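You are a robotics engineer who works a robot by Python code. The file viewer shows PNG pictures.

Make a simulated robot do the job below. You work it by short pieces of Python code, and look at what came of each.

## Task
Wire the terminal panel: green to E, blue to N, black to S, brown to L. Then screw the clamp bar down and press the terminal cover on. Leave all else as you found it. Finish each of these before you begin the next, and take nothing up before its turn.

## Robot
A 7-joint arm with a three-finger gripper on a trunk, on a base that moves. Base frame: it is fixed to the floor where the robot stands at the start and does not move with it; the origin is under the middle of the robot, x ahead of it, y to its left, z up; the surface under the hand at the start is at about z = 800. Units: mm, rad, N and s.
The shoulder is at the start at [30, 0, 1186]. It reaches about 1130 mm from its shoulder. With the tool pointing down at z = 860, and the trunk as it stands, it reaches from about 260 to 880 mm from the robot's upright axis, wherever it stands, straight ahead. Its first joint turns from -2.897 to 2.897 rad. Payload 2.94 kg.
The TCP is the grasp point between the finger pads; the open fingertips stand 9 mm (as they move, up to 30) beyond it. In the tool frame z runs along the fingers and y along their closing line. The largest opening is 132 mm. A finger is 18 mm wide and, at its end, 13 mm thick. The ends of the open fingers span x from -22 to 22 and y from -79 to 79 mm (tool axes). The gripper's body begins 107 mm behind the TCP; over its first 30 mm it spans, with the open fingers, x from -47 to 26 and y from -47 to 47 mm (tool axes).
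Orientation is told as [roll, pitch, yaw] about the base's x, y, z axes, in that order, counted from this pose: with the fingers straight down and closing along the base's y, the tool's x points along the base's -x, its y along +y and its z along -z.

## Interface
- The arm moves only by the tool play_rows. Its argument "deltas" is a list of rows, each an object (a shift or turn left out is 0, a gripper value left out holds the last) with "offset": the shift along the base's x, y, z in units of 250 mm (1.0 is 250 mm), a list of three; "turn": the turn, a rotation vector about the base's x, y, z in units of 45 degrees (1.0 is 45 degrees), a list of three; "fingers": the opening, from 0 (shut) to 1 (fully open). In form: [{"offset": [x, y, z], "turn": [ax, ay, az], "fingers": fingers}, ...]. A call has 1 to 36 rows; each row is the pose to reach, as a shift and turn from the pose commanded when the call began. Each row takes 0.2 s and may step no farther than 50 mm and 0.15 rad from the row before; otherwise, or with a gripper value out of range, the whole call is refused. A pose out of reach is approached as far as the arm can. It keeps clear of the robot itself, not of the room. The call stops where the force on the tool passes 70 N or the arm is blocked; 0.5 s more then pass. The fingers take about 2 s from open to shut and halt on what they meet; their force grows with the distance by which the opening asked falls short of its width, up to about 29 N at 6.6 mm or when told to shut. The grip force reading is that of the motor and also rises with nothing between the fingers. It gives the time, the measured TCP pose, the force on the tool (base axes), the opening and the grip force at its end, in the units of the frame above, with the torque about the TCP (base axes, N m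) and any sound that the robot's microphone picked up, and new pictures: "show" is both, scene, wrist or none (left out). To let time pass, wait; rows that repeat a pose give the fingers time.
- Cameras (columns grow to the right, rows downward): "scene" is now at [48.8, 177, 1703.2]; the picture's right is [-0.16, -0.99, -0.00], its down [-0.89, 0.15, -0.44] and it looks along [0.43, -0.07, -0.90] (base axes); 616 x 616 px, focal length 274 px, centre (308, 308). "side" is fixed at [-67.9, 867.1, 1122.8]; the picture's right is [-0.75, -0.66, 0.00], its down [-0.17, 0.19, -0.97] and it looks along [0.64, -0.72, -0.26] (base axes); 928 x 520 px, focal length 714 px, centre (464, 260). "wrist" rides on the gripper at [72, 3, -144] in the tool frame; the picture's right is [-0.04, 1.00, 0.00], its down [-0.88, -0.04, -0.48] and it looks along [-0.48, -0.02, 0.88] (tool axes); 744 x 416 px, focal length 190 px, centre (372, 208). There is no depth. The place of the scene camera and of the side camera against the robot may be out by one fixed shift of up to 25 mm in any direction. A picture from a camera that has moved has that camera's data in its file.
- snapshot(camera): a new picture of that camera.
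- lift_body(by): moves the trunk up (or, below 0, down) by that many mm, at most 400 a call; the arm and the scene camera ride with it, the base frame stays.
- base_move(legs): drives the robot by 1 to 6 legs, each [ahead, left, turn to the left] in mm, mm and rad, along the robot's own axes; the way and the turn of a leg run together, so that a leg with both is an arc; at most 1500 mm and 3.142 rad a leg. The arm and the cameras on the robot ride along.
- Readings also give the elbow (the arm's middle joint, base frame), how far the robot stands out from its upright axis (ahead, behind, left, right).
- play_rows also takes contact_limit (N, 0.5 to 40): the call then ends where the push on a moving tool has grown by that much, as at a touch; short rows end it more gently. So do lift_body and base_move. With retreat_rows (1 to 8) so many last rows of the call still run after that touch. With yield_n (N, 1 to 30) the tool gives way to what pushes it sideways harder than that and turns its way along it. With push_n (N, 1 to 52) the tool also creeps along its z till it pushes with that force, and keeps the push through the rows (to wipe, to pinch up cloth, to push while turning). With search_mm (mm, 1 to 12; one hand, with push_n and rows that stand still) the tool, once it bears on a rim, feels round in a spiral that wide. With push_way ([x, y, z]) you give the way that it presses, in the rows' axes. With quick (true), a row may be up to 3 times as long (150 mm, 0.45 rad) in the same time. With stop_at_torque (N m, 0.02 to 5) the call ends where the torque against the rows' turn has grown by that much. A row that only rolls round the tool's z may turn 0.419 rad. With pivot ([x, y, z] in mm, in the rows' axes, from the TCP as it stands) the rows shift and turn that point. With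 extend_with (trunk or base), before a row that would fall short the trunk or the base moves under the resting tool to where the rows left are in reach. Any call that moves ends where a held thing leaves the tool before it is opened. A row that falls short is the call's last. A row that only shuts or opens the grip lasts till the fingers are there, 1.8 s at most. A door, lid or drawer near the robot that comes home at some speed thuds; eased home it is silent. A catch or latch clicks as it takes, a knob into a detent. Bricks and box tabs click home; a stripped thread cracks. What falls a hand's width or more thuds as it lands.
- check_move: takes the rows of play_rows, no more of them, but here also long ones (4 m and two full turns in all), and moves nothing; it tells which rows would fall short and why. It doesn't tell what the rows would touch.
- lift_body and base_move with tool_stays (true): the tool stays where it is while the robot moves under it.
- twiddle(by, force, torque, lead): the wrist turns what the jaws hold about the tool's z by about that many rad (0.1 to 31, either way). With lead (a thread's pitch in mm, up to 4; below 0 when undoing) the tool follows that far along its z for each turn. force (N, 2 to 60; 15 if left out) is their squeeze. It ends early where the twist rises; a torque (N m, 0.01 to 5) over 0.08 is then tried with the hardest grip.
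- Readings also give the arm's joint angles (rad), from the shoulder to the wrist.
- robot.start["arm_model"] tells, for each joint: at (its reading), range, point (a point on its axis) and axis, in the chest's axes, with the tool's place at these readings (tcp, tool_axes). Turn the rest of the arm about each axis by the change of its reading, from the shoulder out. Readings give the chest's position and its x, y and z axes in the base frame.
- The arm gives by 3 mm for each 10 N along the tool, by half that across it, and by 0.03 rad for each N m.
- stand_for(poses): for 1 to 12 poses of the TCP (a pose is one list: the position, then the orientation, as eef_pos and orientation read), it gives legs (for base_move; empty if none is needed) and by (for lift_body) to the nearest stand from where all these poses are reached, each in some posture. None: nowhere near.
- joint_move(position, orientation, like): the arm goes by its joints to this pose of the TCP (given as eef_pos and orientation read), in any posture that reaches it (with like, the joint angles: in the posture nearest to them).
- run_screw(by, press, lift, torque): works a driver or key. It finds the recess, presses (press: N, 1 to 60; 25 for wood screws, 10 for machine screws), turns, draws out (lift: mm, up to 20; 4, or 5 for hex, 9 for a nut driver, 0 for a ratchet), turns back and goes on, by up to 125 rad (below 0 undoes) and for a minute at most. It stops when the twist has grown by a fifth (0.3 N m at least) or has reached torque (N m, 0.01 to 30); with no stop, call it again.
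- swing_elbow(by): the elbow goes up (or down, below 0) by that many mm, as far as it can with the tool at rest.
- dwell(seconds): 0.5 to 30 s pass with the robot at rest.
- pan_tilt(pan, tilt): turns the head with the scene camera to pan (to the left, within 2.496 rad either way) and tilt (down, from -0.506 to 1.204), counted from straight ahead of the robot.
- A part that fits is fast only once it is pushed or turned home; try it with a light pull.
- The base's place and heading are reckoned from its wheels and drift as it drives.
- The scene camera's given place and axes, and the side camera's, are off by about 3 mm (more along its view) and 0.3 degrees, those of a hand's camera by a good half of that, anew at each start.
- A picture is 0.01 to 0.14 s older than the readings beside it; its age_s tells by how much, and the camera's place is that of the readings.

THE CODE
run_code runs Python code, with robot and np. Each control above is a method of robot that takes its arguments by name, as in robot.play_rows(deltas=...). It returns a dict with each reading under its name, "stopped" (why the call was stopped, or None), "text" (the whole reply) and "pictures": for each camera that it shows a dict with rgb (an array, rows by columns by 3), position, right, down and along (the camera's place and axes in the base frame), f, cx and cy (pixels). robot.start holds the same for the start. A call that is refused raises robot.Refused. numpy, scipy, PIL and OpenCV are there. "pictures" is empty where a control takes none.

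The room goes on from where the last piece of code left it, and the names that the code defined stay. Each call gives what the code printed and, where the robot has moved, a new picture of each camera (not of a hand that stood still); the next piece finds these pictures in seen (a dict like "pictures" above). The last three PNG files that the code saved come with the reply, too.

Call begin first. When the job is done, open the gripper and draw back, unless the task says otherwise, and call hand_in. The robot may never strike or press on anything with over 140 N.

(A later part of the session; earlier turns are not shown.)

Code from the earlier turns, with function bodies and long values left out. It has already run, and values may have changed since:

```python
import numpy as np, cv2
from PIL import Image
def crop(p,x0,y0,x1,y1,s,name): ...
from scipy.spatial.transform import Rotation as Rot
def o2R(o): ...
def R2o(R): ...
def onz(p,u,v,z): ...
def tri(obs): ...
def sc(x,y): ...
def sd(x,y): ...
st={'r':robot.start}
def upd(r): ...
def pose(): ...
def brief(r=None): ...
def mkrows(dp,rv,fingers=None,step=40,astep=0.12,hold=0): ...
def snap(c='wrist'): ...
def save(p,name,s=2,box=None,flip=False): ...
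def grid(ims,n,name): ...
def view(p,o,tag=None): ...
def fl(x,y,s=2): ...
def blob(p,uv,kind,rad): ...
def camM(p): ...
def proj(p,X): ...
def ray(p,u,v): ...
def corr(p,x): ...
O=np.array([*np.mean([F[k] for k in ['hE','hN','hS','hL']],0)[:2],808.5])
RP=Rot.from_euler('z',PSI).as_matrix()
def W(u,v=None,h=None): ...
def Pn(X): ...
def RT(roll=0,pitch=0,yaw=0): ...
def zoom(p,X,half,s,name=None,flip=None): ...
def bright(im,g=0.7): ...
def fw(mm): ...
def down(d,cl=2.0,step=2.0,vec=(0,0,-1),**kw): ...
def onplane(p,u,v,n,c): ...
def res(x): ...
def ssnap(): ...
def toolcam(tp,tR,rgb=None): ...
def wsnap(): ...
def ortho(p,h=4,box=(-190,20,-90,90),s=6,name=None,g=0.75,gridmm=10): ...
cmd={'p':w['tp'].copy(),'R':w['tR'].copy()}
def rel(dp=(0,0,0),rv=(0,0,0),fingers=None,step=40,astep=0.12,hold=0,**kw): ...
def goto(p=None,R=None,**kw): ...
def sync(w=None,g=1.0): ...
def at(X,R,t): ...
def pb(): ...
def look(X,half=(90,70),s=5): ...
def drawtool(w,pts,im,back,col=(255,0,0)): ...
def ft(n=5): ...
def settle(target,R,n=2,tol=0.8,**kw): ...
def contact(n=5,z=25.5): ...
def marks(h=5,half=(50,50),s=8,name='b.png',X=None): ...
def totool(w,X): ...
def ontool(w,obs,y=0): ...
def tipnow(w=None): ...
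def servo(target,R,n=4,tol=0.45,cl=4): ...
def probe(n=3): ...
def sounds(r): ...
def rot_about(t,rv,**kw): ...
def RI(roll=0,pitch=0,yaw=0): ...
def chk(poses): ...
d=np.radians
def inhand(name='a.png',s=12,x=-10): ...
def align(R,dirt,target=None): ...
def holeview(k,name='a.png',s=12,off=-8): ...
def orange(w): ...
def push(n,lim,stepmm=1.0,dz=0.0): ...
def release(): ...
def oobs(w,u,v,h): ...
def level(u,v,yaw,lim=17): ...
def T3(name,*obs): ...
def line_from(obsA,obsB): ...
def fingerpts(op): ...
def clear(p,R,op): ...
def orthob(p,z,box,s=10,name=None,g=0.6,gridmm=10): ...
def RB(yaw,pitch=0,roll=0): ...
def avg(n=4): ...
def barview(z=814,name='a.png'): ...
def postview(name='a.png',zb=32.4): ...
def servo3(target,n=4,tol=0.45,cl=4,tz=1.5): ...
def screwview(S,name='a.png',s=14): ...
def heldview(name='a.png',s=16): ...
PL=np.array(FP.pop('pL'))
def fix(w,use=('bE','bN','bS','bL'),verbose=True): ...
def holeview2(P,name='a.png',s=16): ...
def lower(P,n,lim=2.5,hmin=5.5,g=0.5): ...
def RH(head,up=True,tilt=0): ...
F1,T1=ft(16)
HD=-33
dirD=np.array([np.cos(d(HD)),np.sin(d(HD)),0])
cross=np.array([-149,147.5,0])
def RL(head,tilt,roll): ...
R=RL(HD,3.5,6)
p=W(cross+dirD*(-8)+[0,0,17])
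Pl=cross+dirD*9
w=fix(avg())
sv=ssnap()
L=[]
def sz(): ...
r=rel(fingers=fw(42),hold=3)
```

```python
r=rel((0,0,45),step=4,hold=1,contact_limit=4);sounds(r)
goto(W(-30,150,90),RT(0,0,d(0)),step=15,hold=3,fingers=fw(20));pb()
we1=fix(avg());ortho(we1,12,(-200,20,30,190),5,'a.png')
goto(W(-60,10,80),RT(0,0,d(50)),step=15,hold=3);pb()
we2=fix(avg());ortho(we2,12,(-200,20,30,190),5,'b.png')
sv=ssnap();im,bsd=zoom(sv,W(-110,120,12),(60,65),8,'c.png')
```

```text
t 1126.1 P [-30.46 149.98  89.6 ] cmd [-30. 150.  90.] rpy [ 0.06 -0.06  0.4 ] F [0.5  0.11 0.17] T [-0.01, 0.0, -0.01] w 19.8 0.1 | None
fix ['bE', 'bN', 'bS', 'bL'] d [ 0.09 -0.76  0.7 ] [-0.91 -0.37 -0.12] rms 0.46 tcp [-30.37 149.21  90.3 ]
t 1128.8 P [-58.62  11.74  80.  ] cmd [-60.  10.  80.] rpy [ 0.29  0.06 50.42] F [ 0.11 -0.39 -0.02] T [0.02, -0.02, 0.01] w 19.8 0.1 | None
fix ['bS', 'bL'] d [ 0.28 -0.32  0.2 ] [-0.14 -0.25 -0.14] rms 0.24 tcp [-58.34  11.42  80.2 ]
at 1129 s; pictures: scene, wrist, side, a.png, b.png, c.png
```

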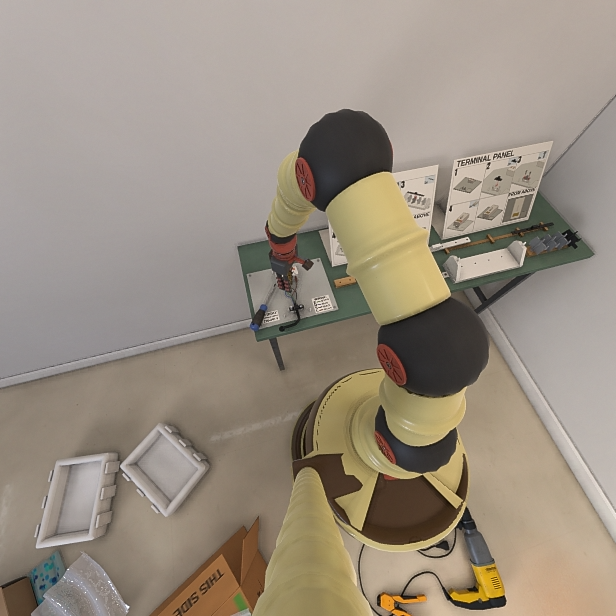

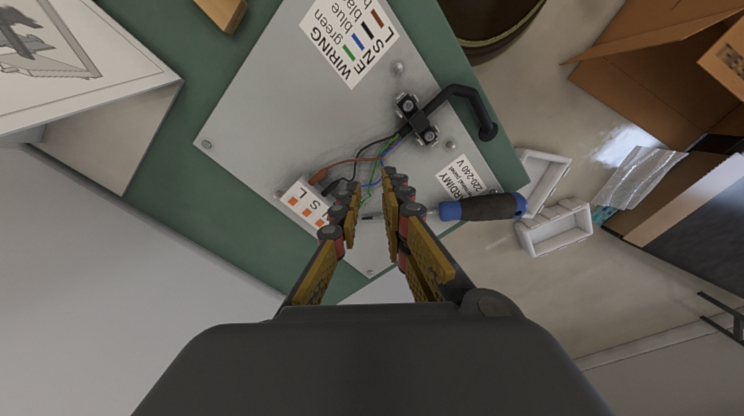

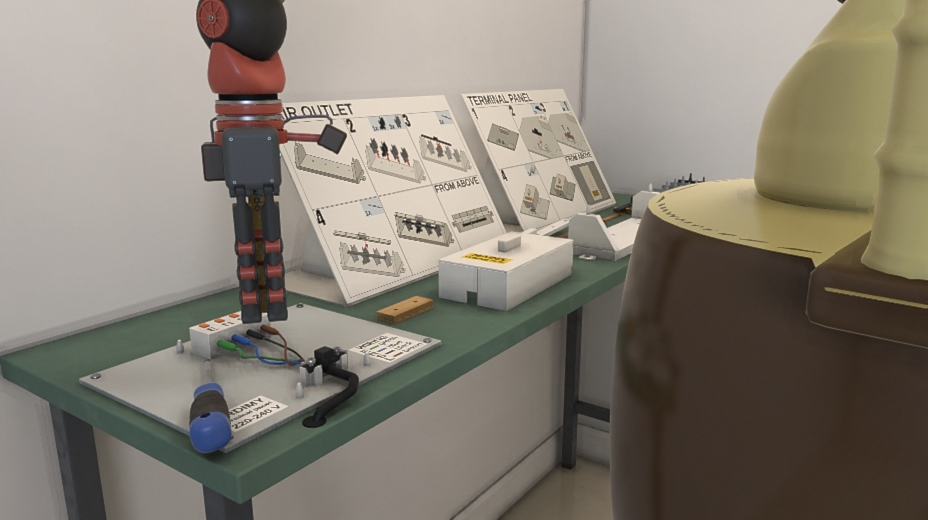

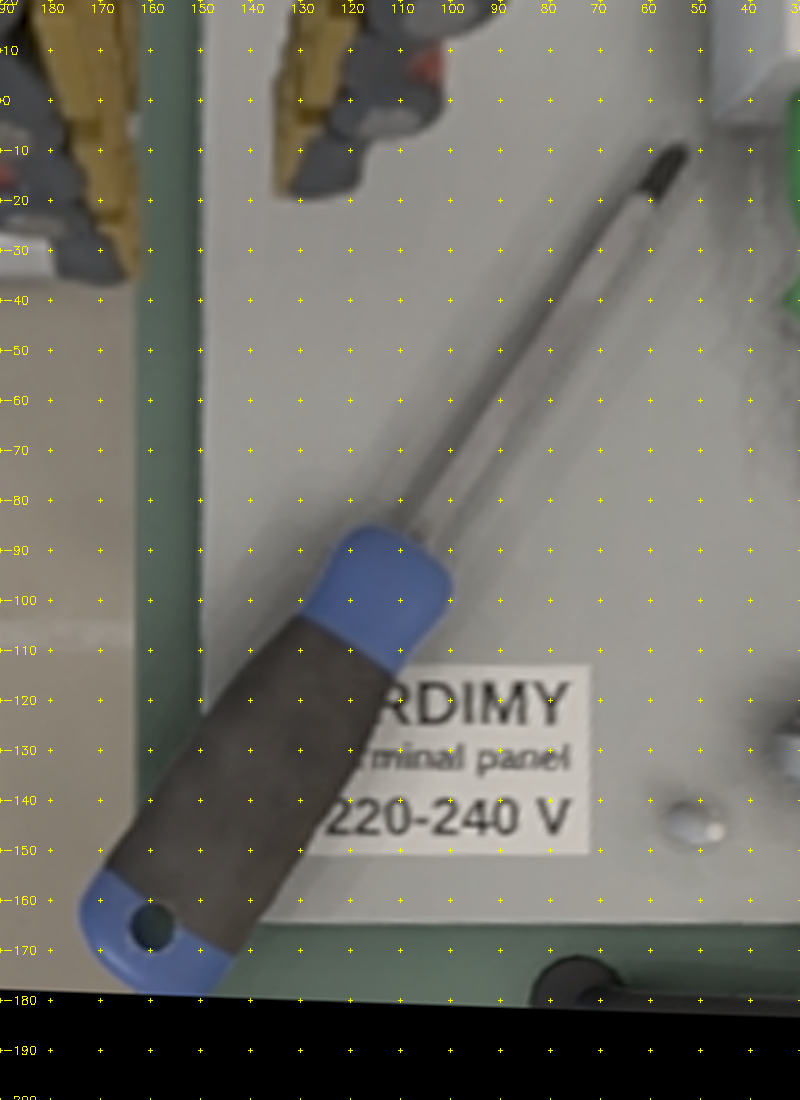

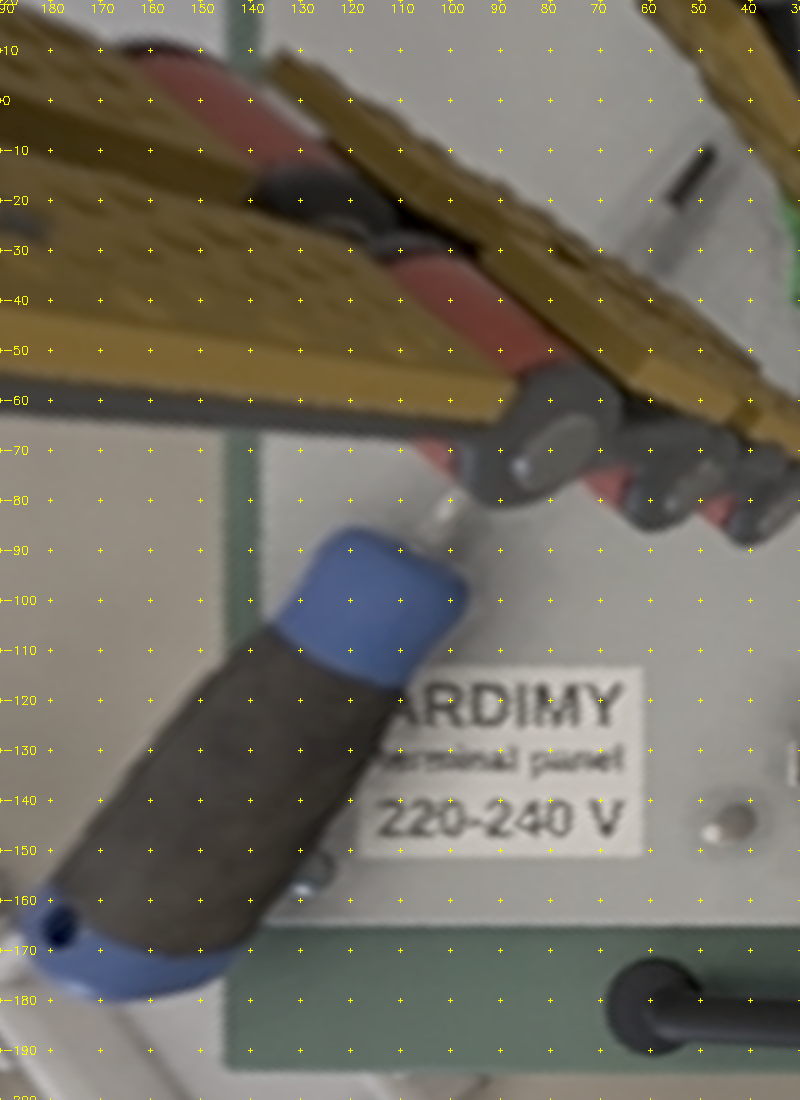

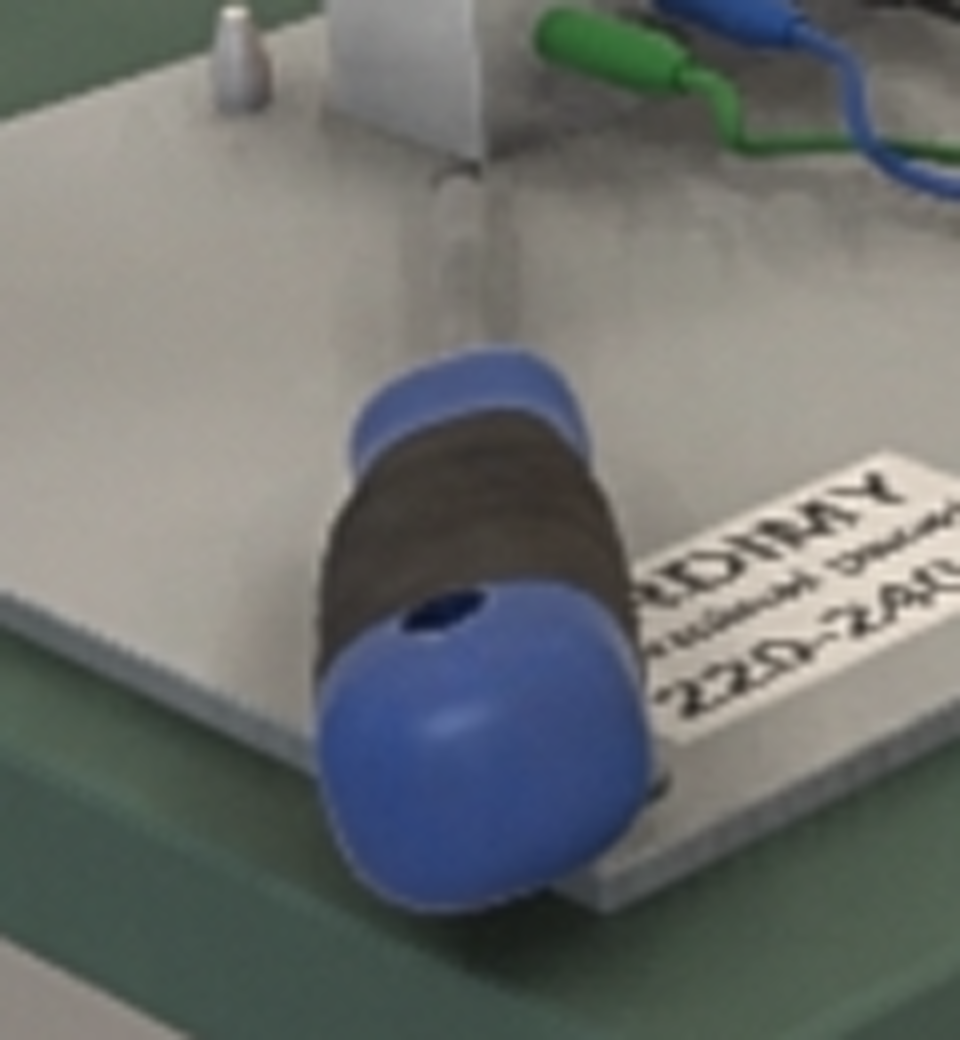

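```python
t1=T3('tip',oobs(we1,-9,53.3,12),oobs(we2,-9.6,47.6,12))
t2=T3('blk',oobs(we1,-19,59.8,12),oobs(we2,-20,54.8,12))
t3=T3('waist',oobs(we1,-108.6,120.2,12),oobs(we2,-110.8,122.7,12))
t4=T3('butt sec',oobs(we1,-162.4,156,12),oobs(we2,-163,162.2,12))
t5=T3('butt sec s',oobs(we1,-164,157,12),bsd(483,745))
axD=t1-t4;axD/=np.linalg.norm(axD);print('head',np.degrees(np.arctan2(axD[1],axD[0])),'tilt',np.degrees(np.arcsin(-axD[2])),np.linalg.norm(t1-t4))
```

```text
tip [-6.41 50.4   5.4 ] [[-0.0, -0.1], [-0.1, 0.1]]
blk [-17.24  57.48   6.23] [[-0.0, -0.3], [-0.2, 0.2]]
waist [-109.64  120.59   14.69] [[-0.1, -1.3], [-0.8, 0.5]]
butt sec [-160.98  155.9    18.49] [[-0.0, -0.5], [-0.3, 0.1]]
butt sec s [-162.72  156.9    16.69] [[-0.0, -0.0], [0.0, -0.1]]
head -34.31267922602702 tilt 4.00124156835649 187.60242443678646
at 1129 s; pictures: none, as the robot has not moved
```

```python
HD=-34.3;Rl=RL(HD,3.7,6);S17=np.array([-162.0,156.4,17.3])
axD=Rl[:,2]@RP
pl=W(S17+axD*8)
def clear2(p,R,op):
    Q=(p+(fingerpts(op)+[0,0,1.5])@R.T-O)@RP
    onp=(Q[:,0]>-168.5)&(Q[:,1]<148.5);ont=(Q[:,0]>-203)&(Q[:,1]<163)
    scr=np.hypot(Q[:,0]+155,Q[:,1]-136)<6
    return [np.round((Q[m,2]-h).min(),1) if m.any() else None for m,h in((onp,0),(ont,-6),(scr,3))]
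for rol in(0,6,10):
    R=RL(HD,3.7,rol);print(rol,clear2(pl,R,42),clear2(pl,R,31))
goto(W(-100,60,200),RT(0,0,d(0)),step=20,fingers=fw(42))
goto(W(-200,185,200),RT(0,0,d(HD)),step=20)
r=goto(pl-Rl[:,2]*75+[0,0,130],Rl,step=15,astep=0.08,hold=2);brief()
print(st['r']['joint angles'],st['r']['elbow'])
```

```text
0 [np.float64(6.1), np.float64(-0.9), None] [np.float64(6.1), np.float64(-0.9), np.float64(3.8)]
6 [np.float64(2.6), np.float64(1.4), None] [np.float64(3.1), np.float64(0.8), np.float64(2.1)]
10 [np.float64(0.3), np.float64(3.1), None] [np.float64(1.3), np.float64(2.1), np.float64(0.6)]
t 1137.6 p [374.8, 636.5, 959.6] o [1.004, -1.452, -1.502] F [0.3, -0.8, 0.1] T [0.01, 0.01, 0.01] w 41.9 gf 0.1 stop None
   | mean force: [0.1, -0.13, 0.32]
   | joints allow a turn about the tool's z of: [0.0, -6.109]
[-1.335, 0.506, 1.026, 1.377, -1.302, 1.569, 3.021] [108.5, 627.2, 1373.9]
at 1138 s; pictures: scene, wrist, side
```

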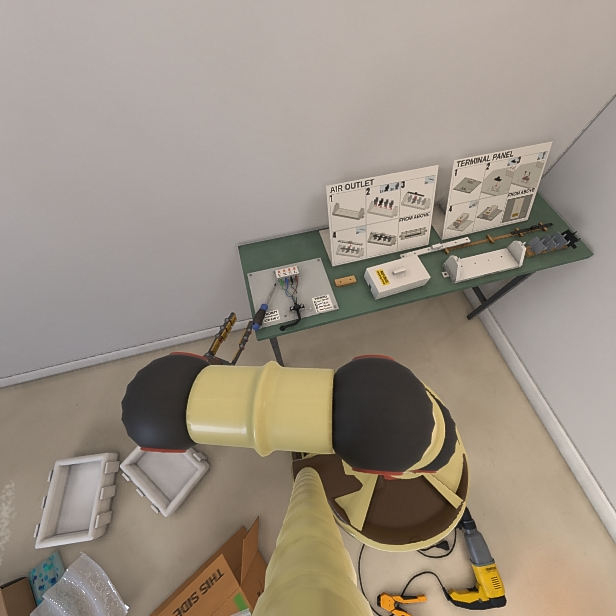

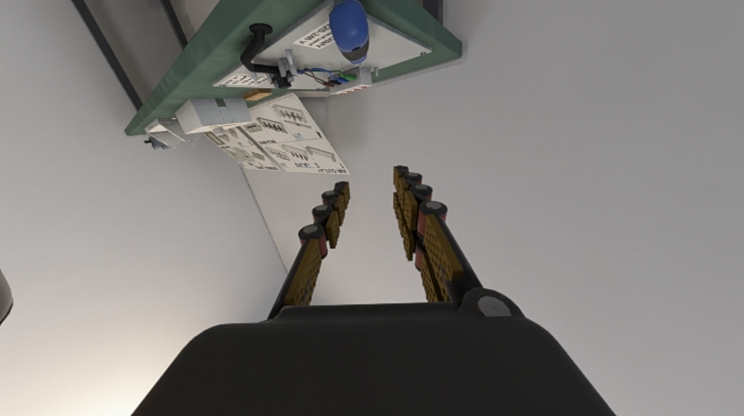

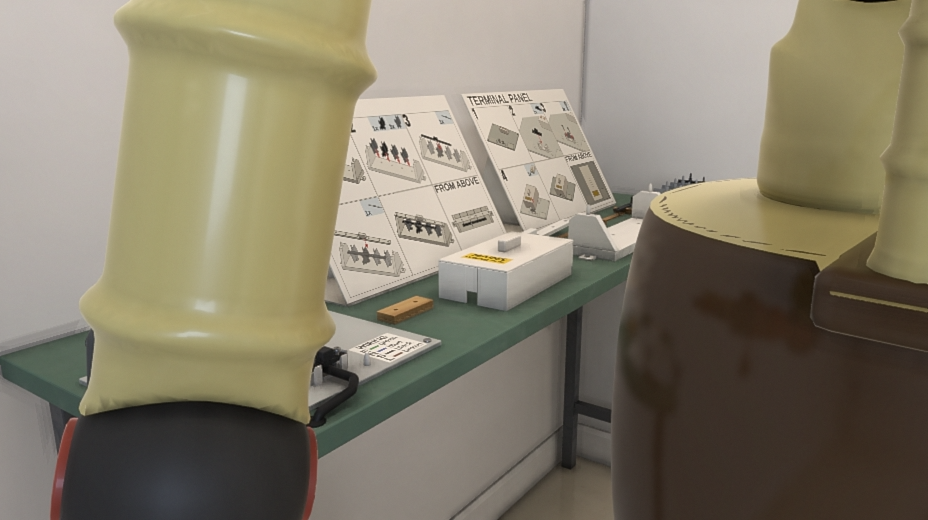

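```python
def rerr(R): return np.degrees(Rot.from_matrix(R.T@pose()[1]).as_rotvec())
print(rerr(Rl),cmd['p']-pose()[0])
chk([(pl-Rl[:,2]*75,Rl),(pl-Rl[:,2]*30,Rl),(pl,Rl)])
r=goto(pl-Rl[:,2]*75+[0,0,0],Rl,step=8,hold=2,contact_limit=5);brief();print(rerr(Rl),cmd['p']-pose()[0])
print(st['r']['joint angles'],st['r']['elbow'])
```

```text
[-0.05 -0.05 -0.25] [0.98 0.66 0.52]
every row is in reach
t 1143.3 p [376.6, 636.8, 831.1] o [1.002, -1.453, -1.5] F [-0.5, 0.2, 0.3] T [0.0, 0.01, 0.01] w 41.9 gf 0.1 stop None
   | mean force: [-0.13, 0.22, -0.06]
   | joints allow a turn about the tool's z of: [0.0, -6.109]
[-0.05 -0.07 -0.31] [-0.82  0.36 -0.98]
[-1.333, 0.641, 1.162, 1.124, -1.304, 1.562, 3.039] [108.1, 637.3, 1246.0]
at 1143 s; pictures: scene, wrist, side
```

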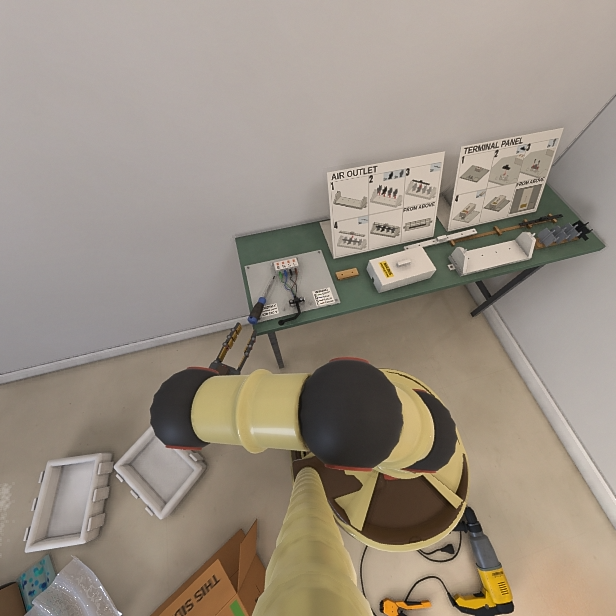

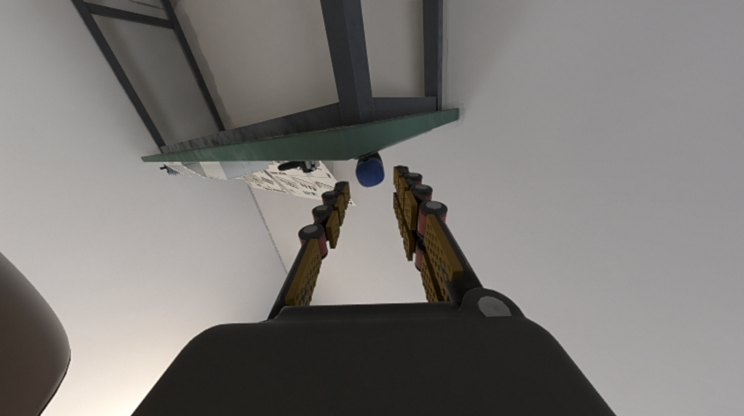

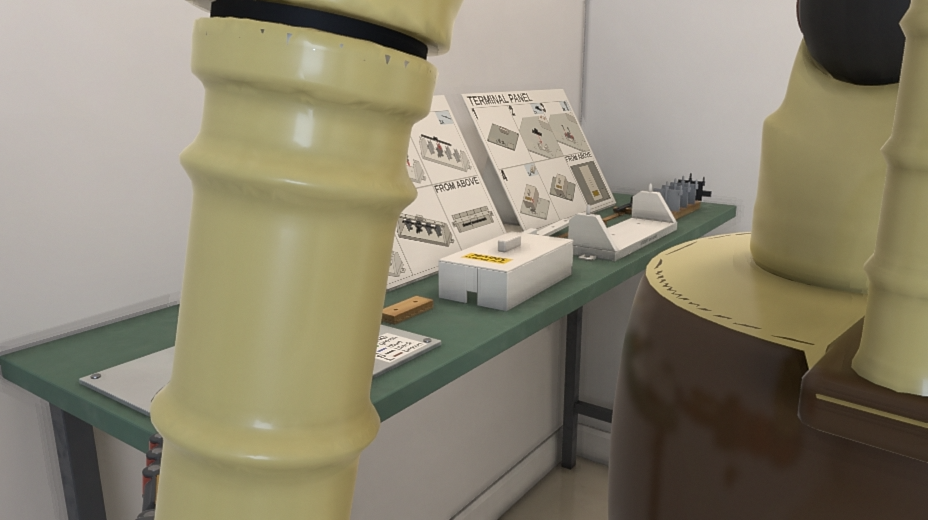

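```python
def buttview(name='a.png',s=10):
    w=avg(3);im,bk=zoom(w,W(S17),(48,40),s);im=bright(im,.6)
    a=np.linspace(0,2*np.pi,24,endpoint=False);zz=totool(w,W(S17))[2]
    for dz in(0,):
        drawtool(w,[w['tp']+w['tR']@[16.3*np.cos(t),16.3*np.sin(t),zz-4] for t in a],im,bk)
    print('S17 in tool',totool(w,W(S17)))
    Image.fromarray(im).save(name);return w,bk
buttview('a.png')
r=settle(pl-Rl[:,2]*38,Rl,step=4,contact_limit=3);brief();print(rerr(Rl))
w,bk=buttview('b.png')
```

```text
S17 in tool [ 1.1  -0.23 66.17]
t 1147.5 p [408.0, 619.4, 829.6] o [0.997, -1.454, -1.496] F [-0.1, 0.2, 0.0] T [-0.03, -0.03, -0.01] w 41.9 gf 0.1 stop None
   | mean force: [0.0, 0.04, -0.15]
   | joints allow a turn about the tool's z of: [0.0, -6.283]
[ 0.01 -0.07 -0.37]
S17 in tool [ 1.91  0.12 30.25]
at 1148 s; pictures: scene, wrist, side, a.png, b.png
```

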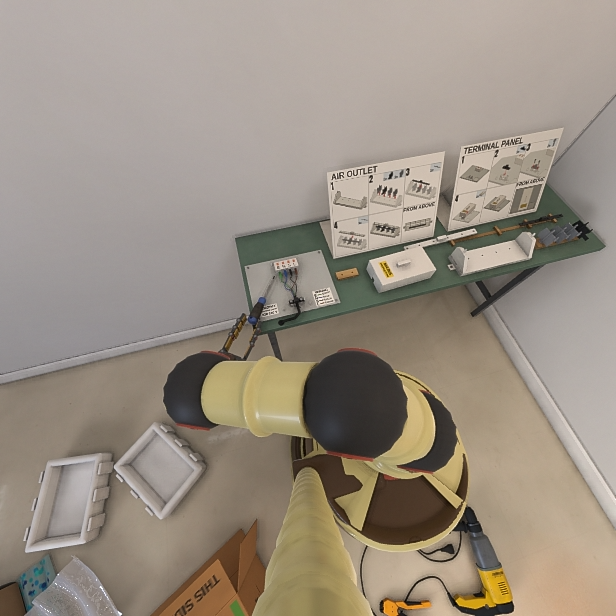

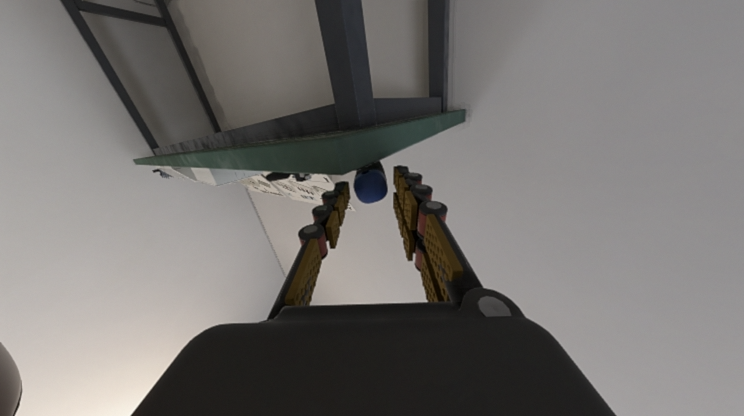

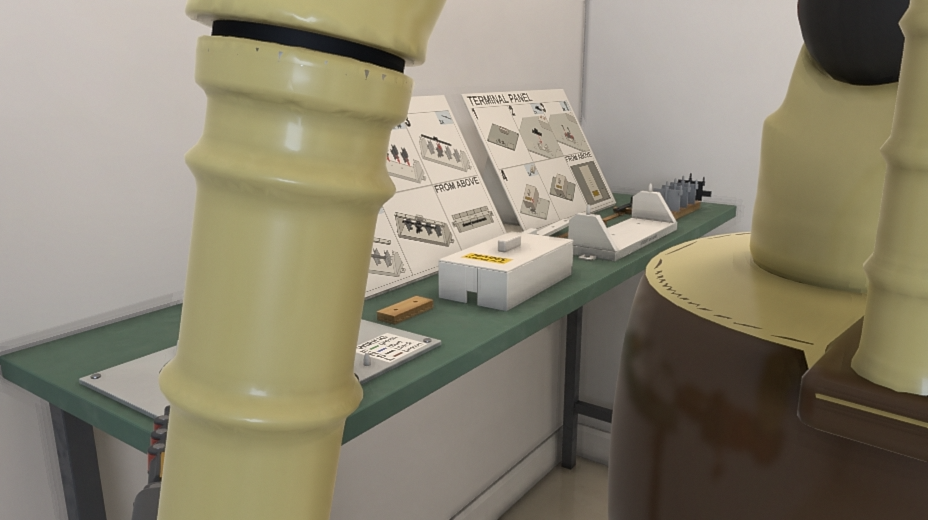

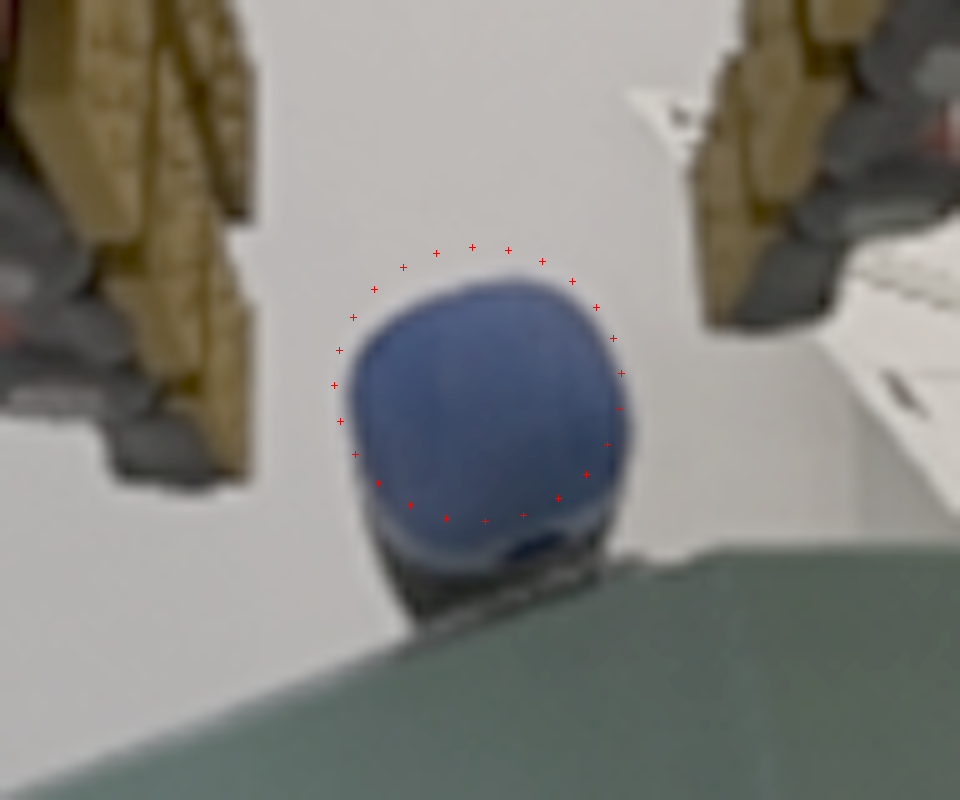

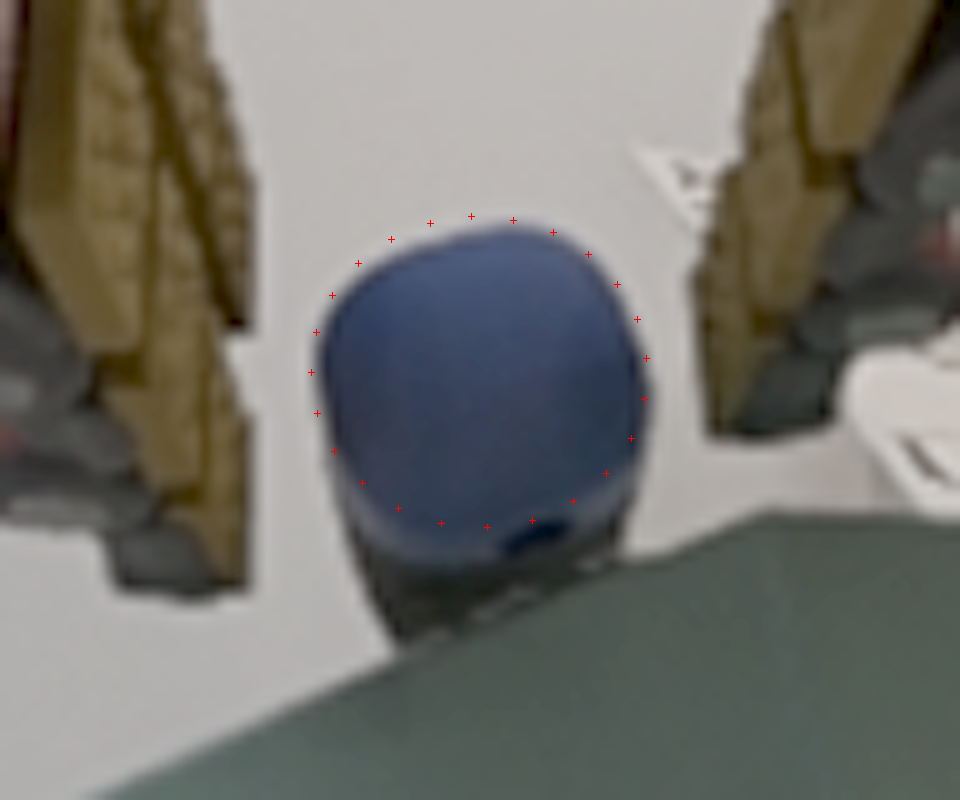

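```python
r=rel(Rl@np.array([0.5,-0.3,20]),step=2,contact_limit=2.5,hold=1);brief()
if not r['stopped']:
    r=rel(Rl@np.array([0,0,18]),step=1.5,contact_limit=2.5,hold=3);brief()
print(rerr(Rl));w,bk=buttview('b.png')
```

```text
t 1150.4 p [426.6, 611.1, 825.8] o [0.994, -1.453, -1.496] F [0.1, 1.0, 0.2] T [-0.01, 0.0, 0.0] w 41.9 gf 0.1 stop None
   | joints allow a turn about the tool's z of: [0.0, -6.283]
t 1153.6 p [441.9, 602.2, 824.7] o [0.996, -1.455, -1.496] F [0.0, -0.6, 0.0] T [0.02, 0.03, 0.0] w 41.9 gf 0.1 stop None
   | mean force: [-0.14, 0.11, 0.27]
   | joints allow a turn about the tool's z of: [0.0, -6.283]
[ 0.06 -0.11 -0.42]
S17 in tool [-0.67 -0.64 -7.98]
at 1154 s; pictures: scene, wrist, side, b.png
```

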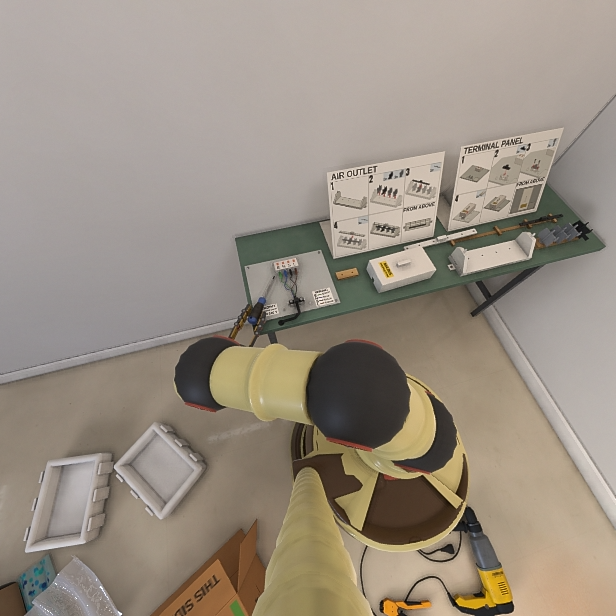

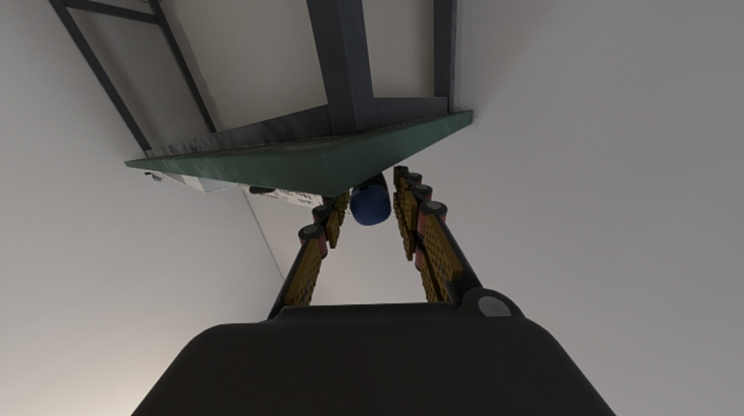

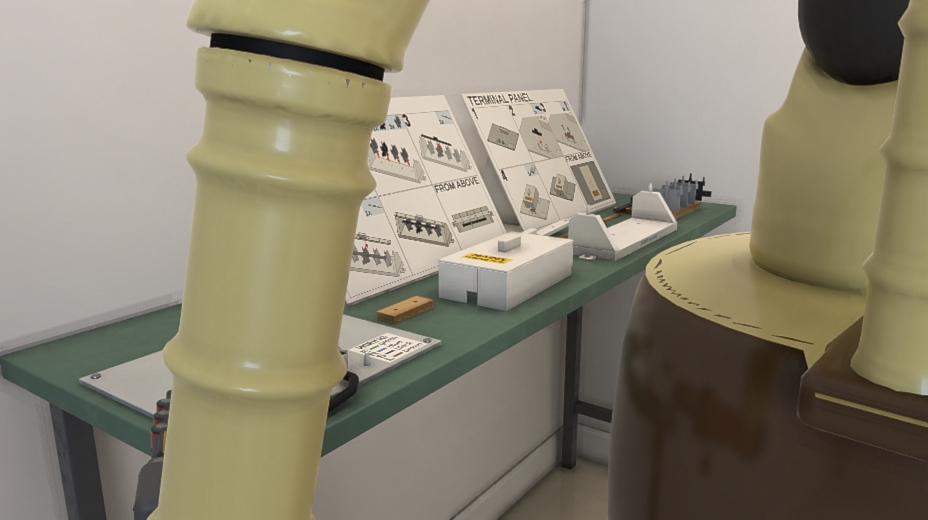

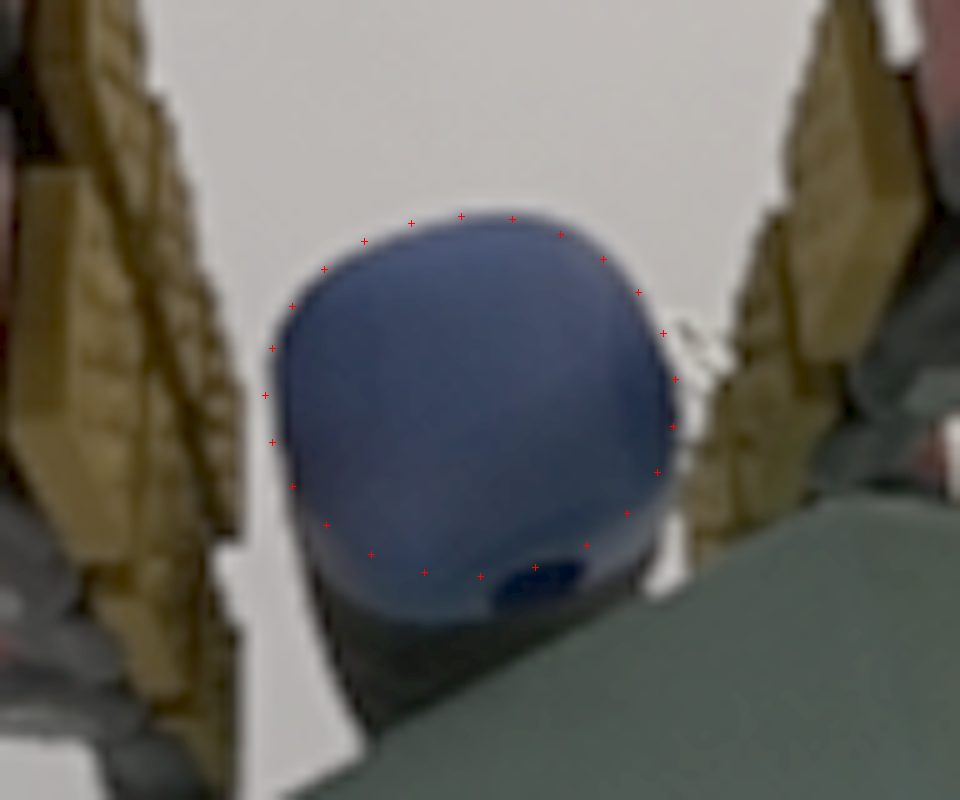

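```python
PLm=pose()[0].copy();PLc=cmd['p'].copy()
r=rel(fingers=fw(35),hold=2);brief()
r=rel(fingers=0,hold=4);brief();sounds(r)
r=rel((0,0,12),step=2,hold=1,contact_limit=5);brief();sounds(r)
r=rel((0,0,90),step=8,hold=2);brief();sounds(r)
w=avg(3);im,bk=zoom(w,w['tp']+w['tR']@[0,0,45],(48,60),8);im=bright(im,.6)
drawtool(w,[w['tp']+w['tR']@[0,0,z] for z in(-25,80,180)],im,bk);Image.fromarray(im).save('a.png')
```

```text
t 1154.8 p [441.8, 600.8, 824.5] o [0.985, -1.454, -1.485] F [-1.1, 0.5, -0.1] T [-0.01, -0.01, -0.03] w 35.5 gf 0.1 stop None
   | mean force: [0.02, 0.05, -0.14]
   | joints allow a turn about the tool's z of: [0.0, -6.283]
t 1156.6 p [442.8, 602.4, 824.3] o [0.981, -1.457, -1.478] F [0.2, 0.6, 0.6] T [0.01, -0.01, 0.04] w 32.8 gf 28.9 stop None
   | mean force: [0.07, 0.2, 0.03]
   | joints allow a turn about the tool's z of: [0.0, -6.283]
t 1158.2 p [440.9, 601.2, 837.8] o [1.01, -1.455, -1.507] F [-0.3, 0.4, -1.6] T [0.0, 0.07, -0.01] w 32.8 gf 28.8 stop None
   | joints allow a turn about the tool's z of: [0.0, -6.283]
t 1161.1 p [442.1, 602.0, 927.7] o [1.016, -1.454, -1.513] F [-0.8, -0.8, -1.1] T [-0.01, 0.05, 0.0] w 32.8 gf 28.9 stop None
   | mean force: [0.28, -0.6, -0.6]
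   | joints allow a turn about the tool's z of: [0.175, -6.109]
at 1161 s; pictures: scene, wrist, side, a.png
```

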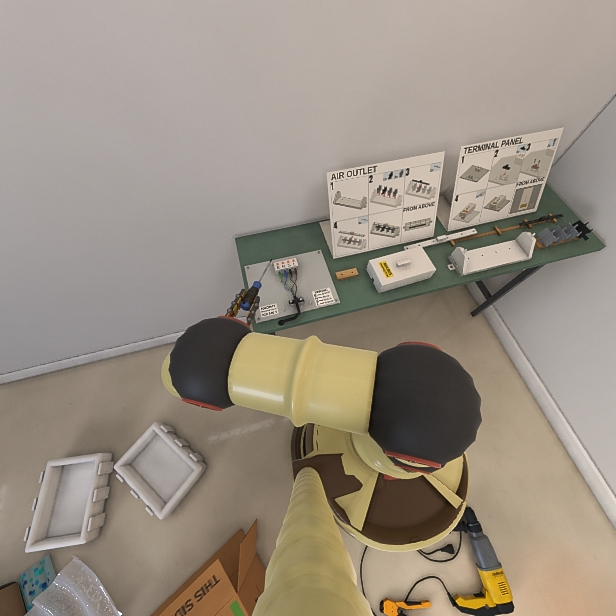

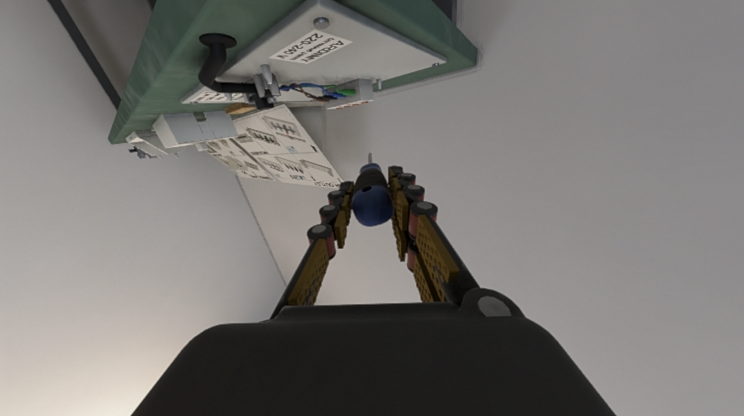

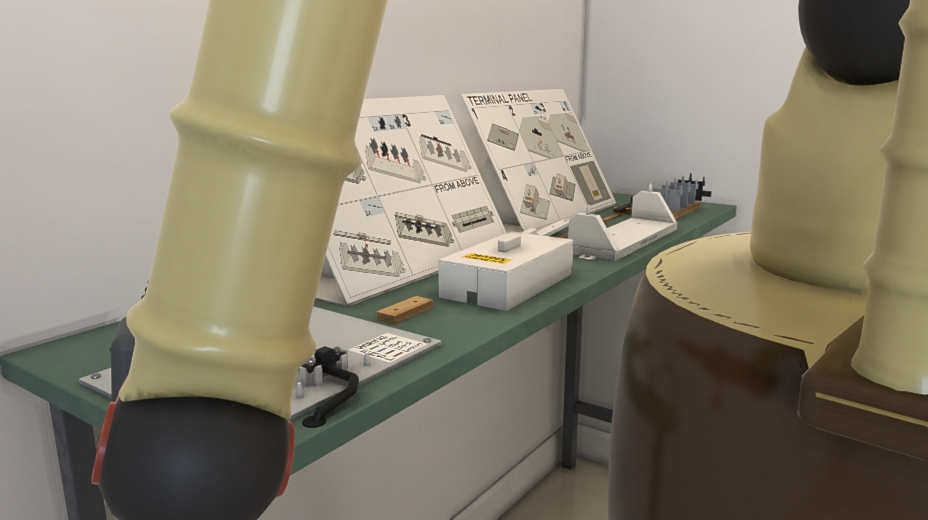

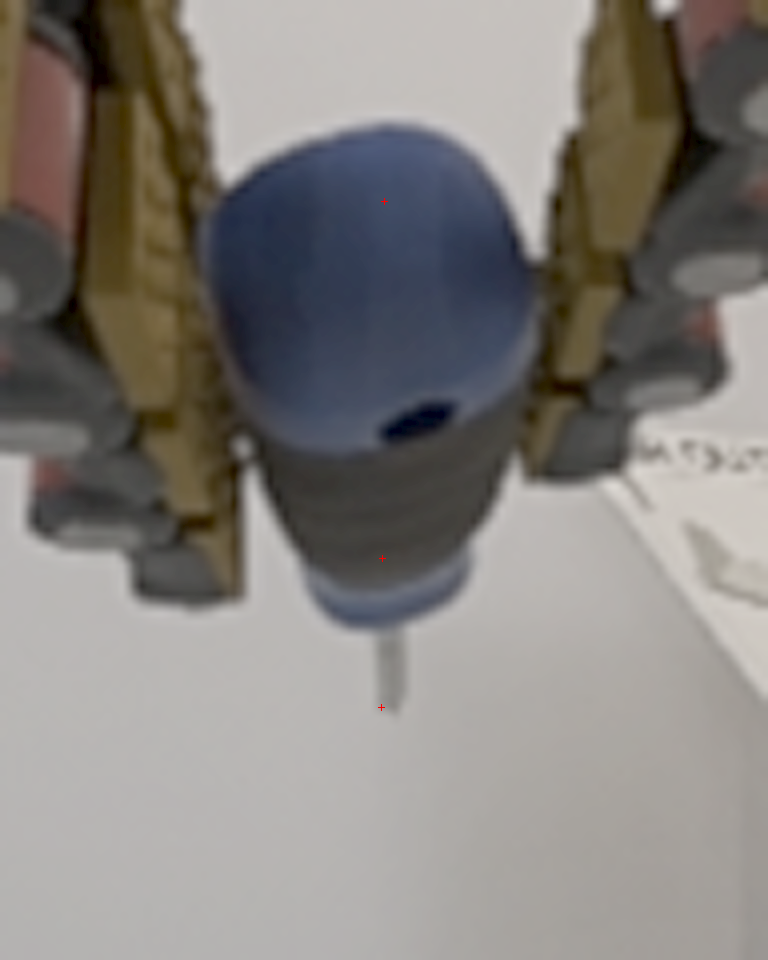

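```python
r=goto(W(-155,152,260),step=15);sounds(r)
r=goto(W(-110,90,230),RT(0,0,d(-34)),step=15,astep=0.08,hold=3);pb();sounds(r)
print(st['r']['joint angles'],st['r']["joints allow a turn about the tool's z of"])
def savg(n=3):
    svs=[ssnap() for i in range(n)];sv=svs[-1];sv['rgb']=np.mean([q['rgb'] for q in svs],0).astype(np.uint8);return sv
V=[];ims=[]
for ya in(-34,56,-124):
    r=goto(W(-110,90,230),RT(0,0,d(ya)),astep=0.14,hold=3)
    w=fix(avg(3));sv=savg();c=w['tp']+w['tR']@[0,0,180]
    im,bs=zoom(sv,c+[0,0,8],(16,20),16);drawtool(sv,[w['tp']+w['tR']@[0,0,z] for z in(165,180)],im,bs);ims.append(im);V.append((w,bs))
Image.fromarray(np.hstack(ims)).save('a.png')
im,bk=zoom(w,c,(16,20),16);drawtool(w,[c],im,bk);Image.fromarray(im).save('b.png')
```

```text
t 1168.3 P [-107.66   89.7   229.1 ] cmd [-110.   90.  230.] rpy [  0.06  -0.4  -33.58] F [ 0.18  0.16 -0.72] T [-0.02, 0.01, -0.03] w 32.8 29.2 | None
[-0.478, 0.0, 0.651, 1.595, -0.005, 0.885, 0.967] [1.92, -3.84]
fix [] d [0. 0. 0.] [0. 0. 0.] rms 0.0 tcp [-107.85   89.82  229.3 ]
fix ['bE', 'bN', 'bS', 'bL'] d [-0.32 -0.22 -0.2 ] [-0.19  0.72 -0.59] rms 0.24 tcp [-108.7    89.34  230.4 ]
fix ['bE', 'bN', 'bS', 'bL'] d [ 0.06  1.18 -0.32] [1.4  0.45 0.95] rms 0.53 tcp [-108.8    91.    229.78]
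at 1178 s; pictures: scene, wrist, side, a.png, b.png
```

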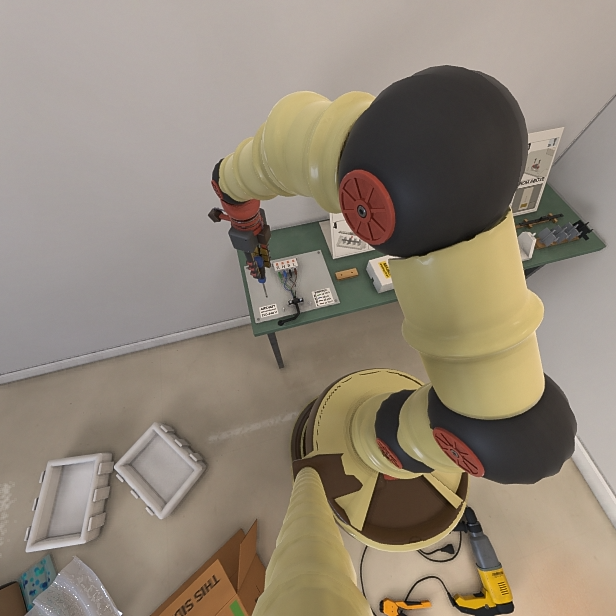

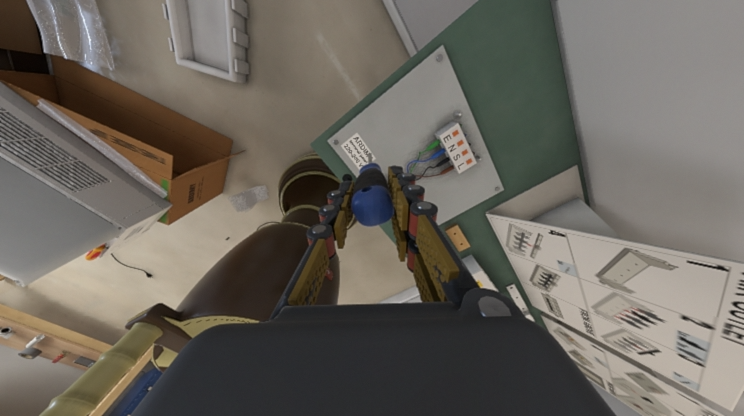

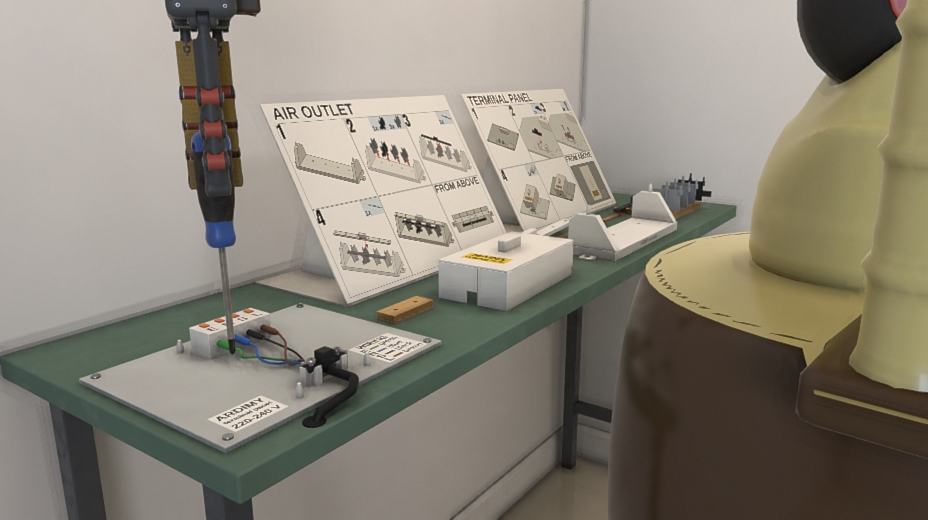

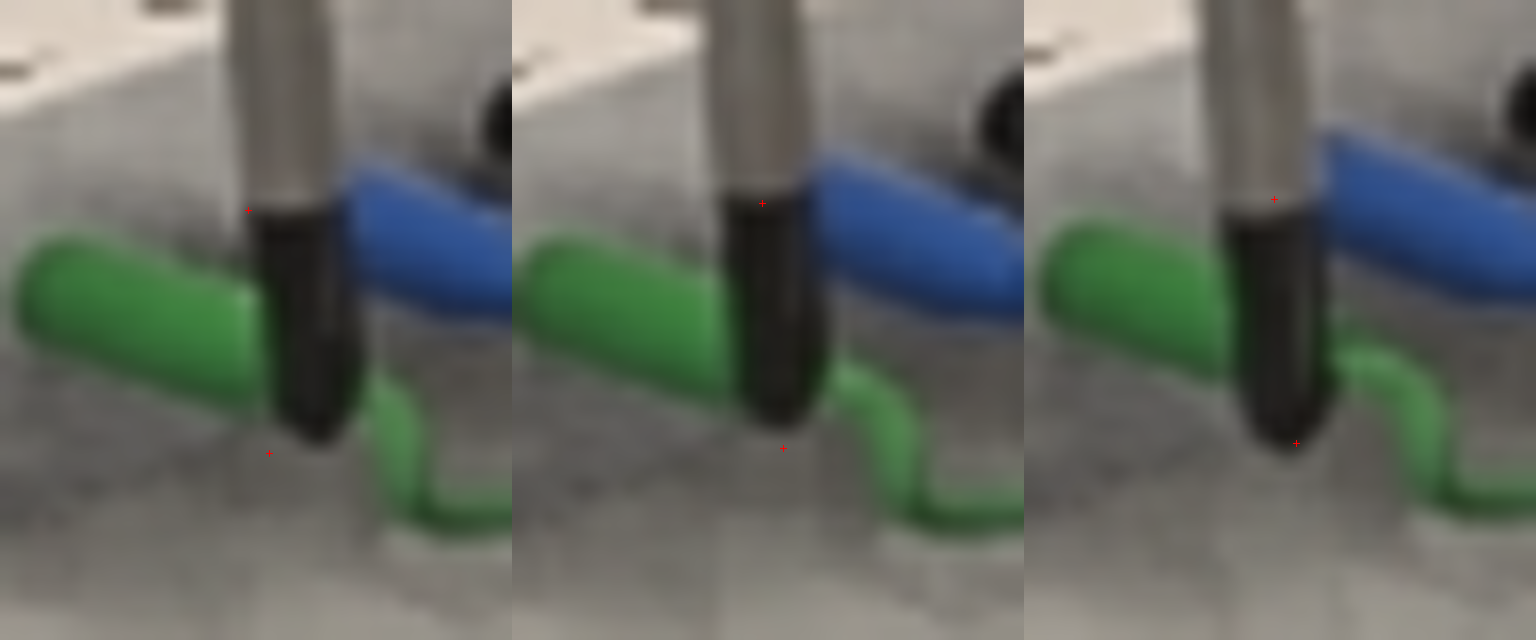

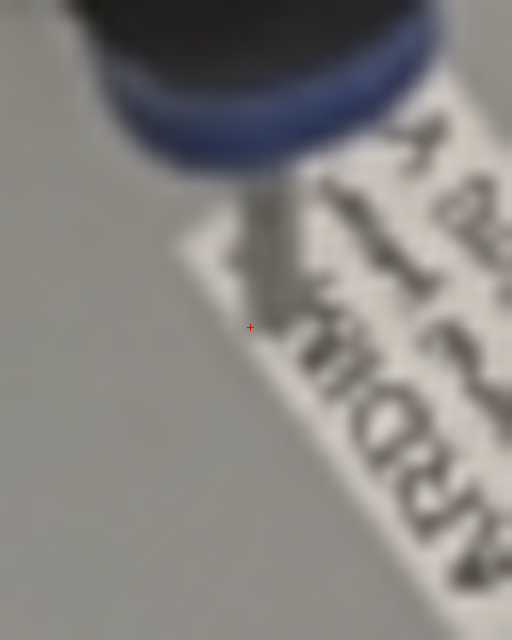

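```python
tip=np.array([0.0,-2.6,179.6])
Rq=RT(0,0,d(56))
goto(W(-110,90,230),RT(0,0,d(-34)),astep=0.14)
goto(W(-110,90,230),Rq,astep=0.14)
goto(at([PL[0],PL[1],48],Rq,tip),Rq,step=10,hold=1)
servo3([PL[0],PL[1],30],tol=0.5,cl=3)
def tipview(P,name='a.png',s=16):
    w=fix(avg(3));sv=savg();c=W(P[0],P[1],25)
    im,bk=zoom(w,c,(20,24),s);im=bright(im,.6)
    drawtool(w,[w['tp']+w['tR']@tip],im,bk);drawtool(w,[W(P[0],P[1],23)],im,bk,col=(0,255,0))
    im2,bs=zoom(sv,c,(34,24),s);im2=bright(im2,.7);drawtool(sv,[w['tp']+w['tR']@tip],im2,bs);drawtool(sv,[W(P[0],P[1],h) for h in(17,20,23)],im2,bs,col=(0,255,0))
    Image.fromarray(np.hstack([im,im2])).save(name);print('tip',tipnow(w),'meas',tipnow());return w,bk,lambda x,y:bs(x-im.shape[1],y)
w,bk,bs_=tipview(PL)
print(st['r']['joint angles'],st['r']["joints allow a turn about the tool's z of"])
```

```text
tip [-132.28   17.38   47.74] meas [-133.2    16.94   47.39] 2
  tip [-130.93   18.32   30.77] meas [-131.79   18.65   30.49] 2
  tip [-132.24   18.3    30.48] meas [-132.67   18.26   30.29] 2
fix ['bS', 'bL'] d [0.31 0.06 0.19] [ 0.13 -0.68  0.13] rms 0.22 tcp [-133.42   19.46  210.09]
tip [-132.23   18.33   30.47] meas [-132.67   18.26   30.29]
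[-0.358, -0.058, 0.656, 1.733, 0.003, 0.813, -0.726] [3.665, -2.269]
at 1189 s; pictures: scene, wrist, side, a.png
```

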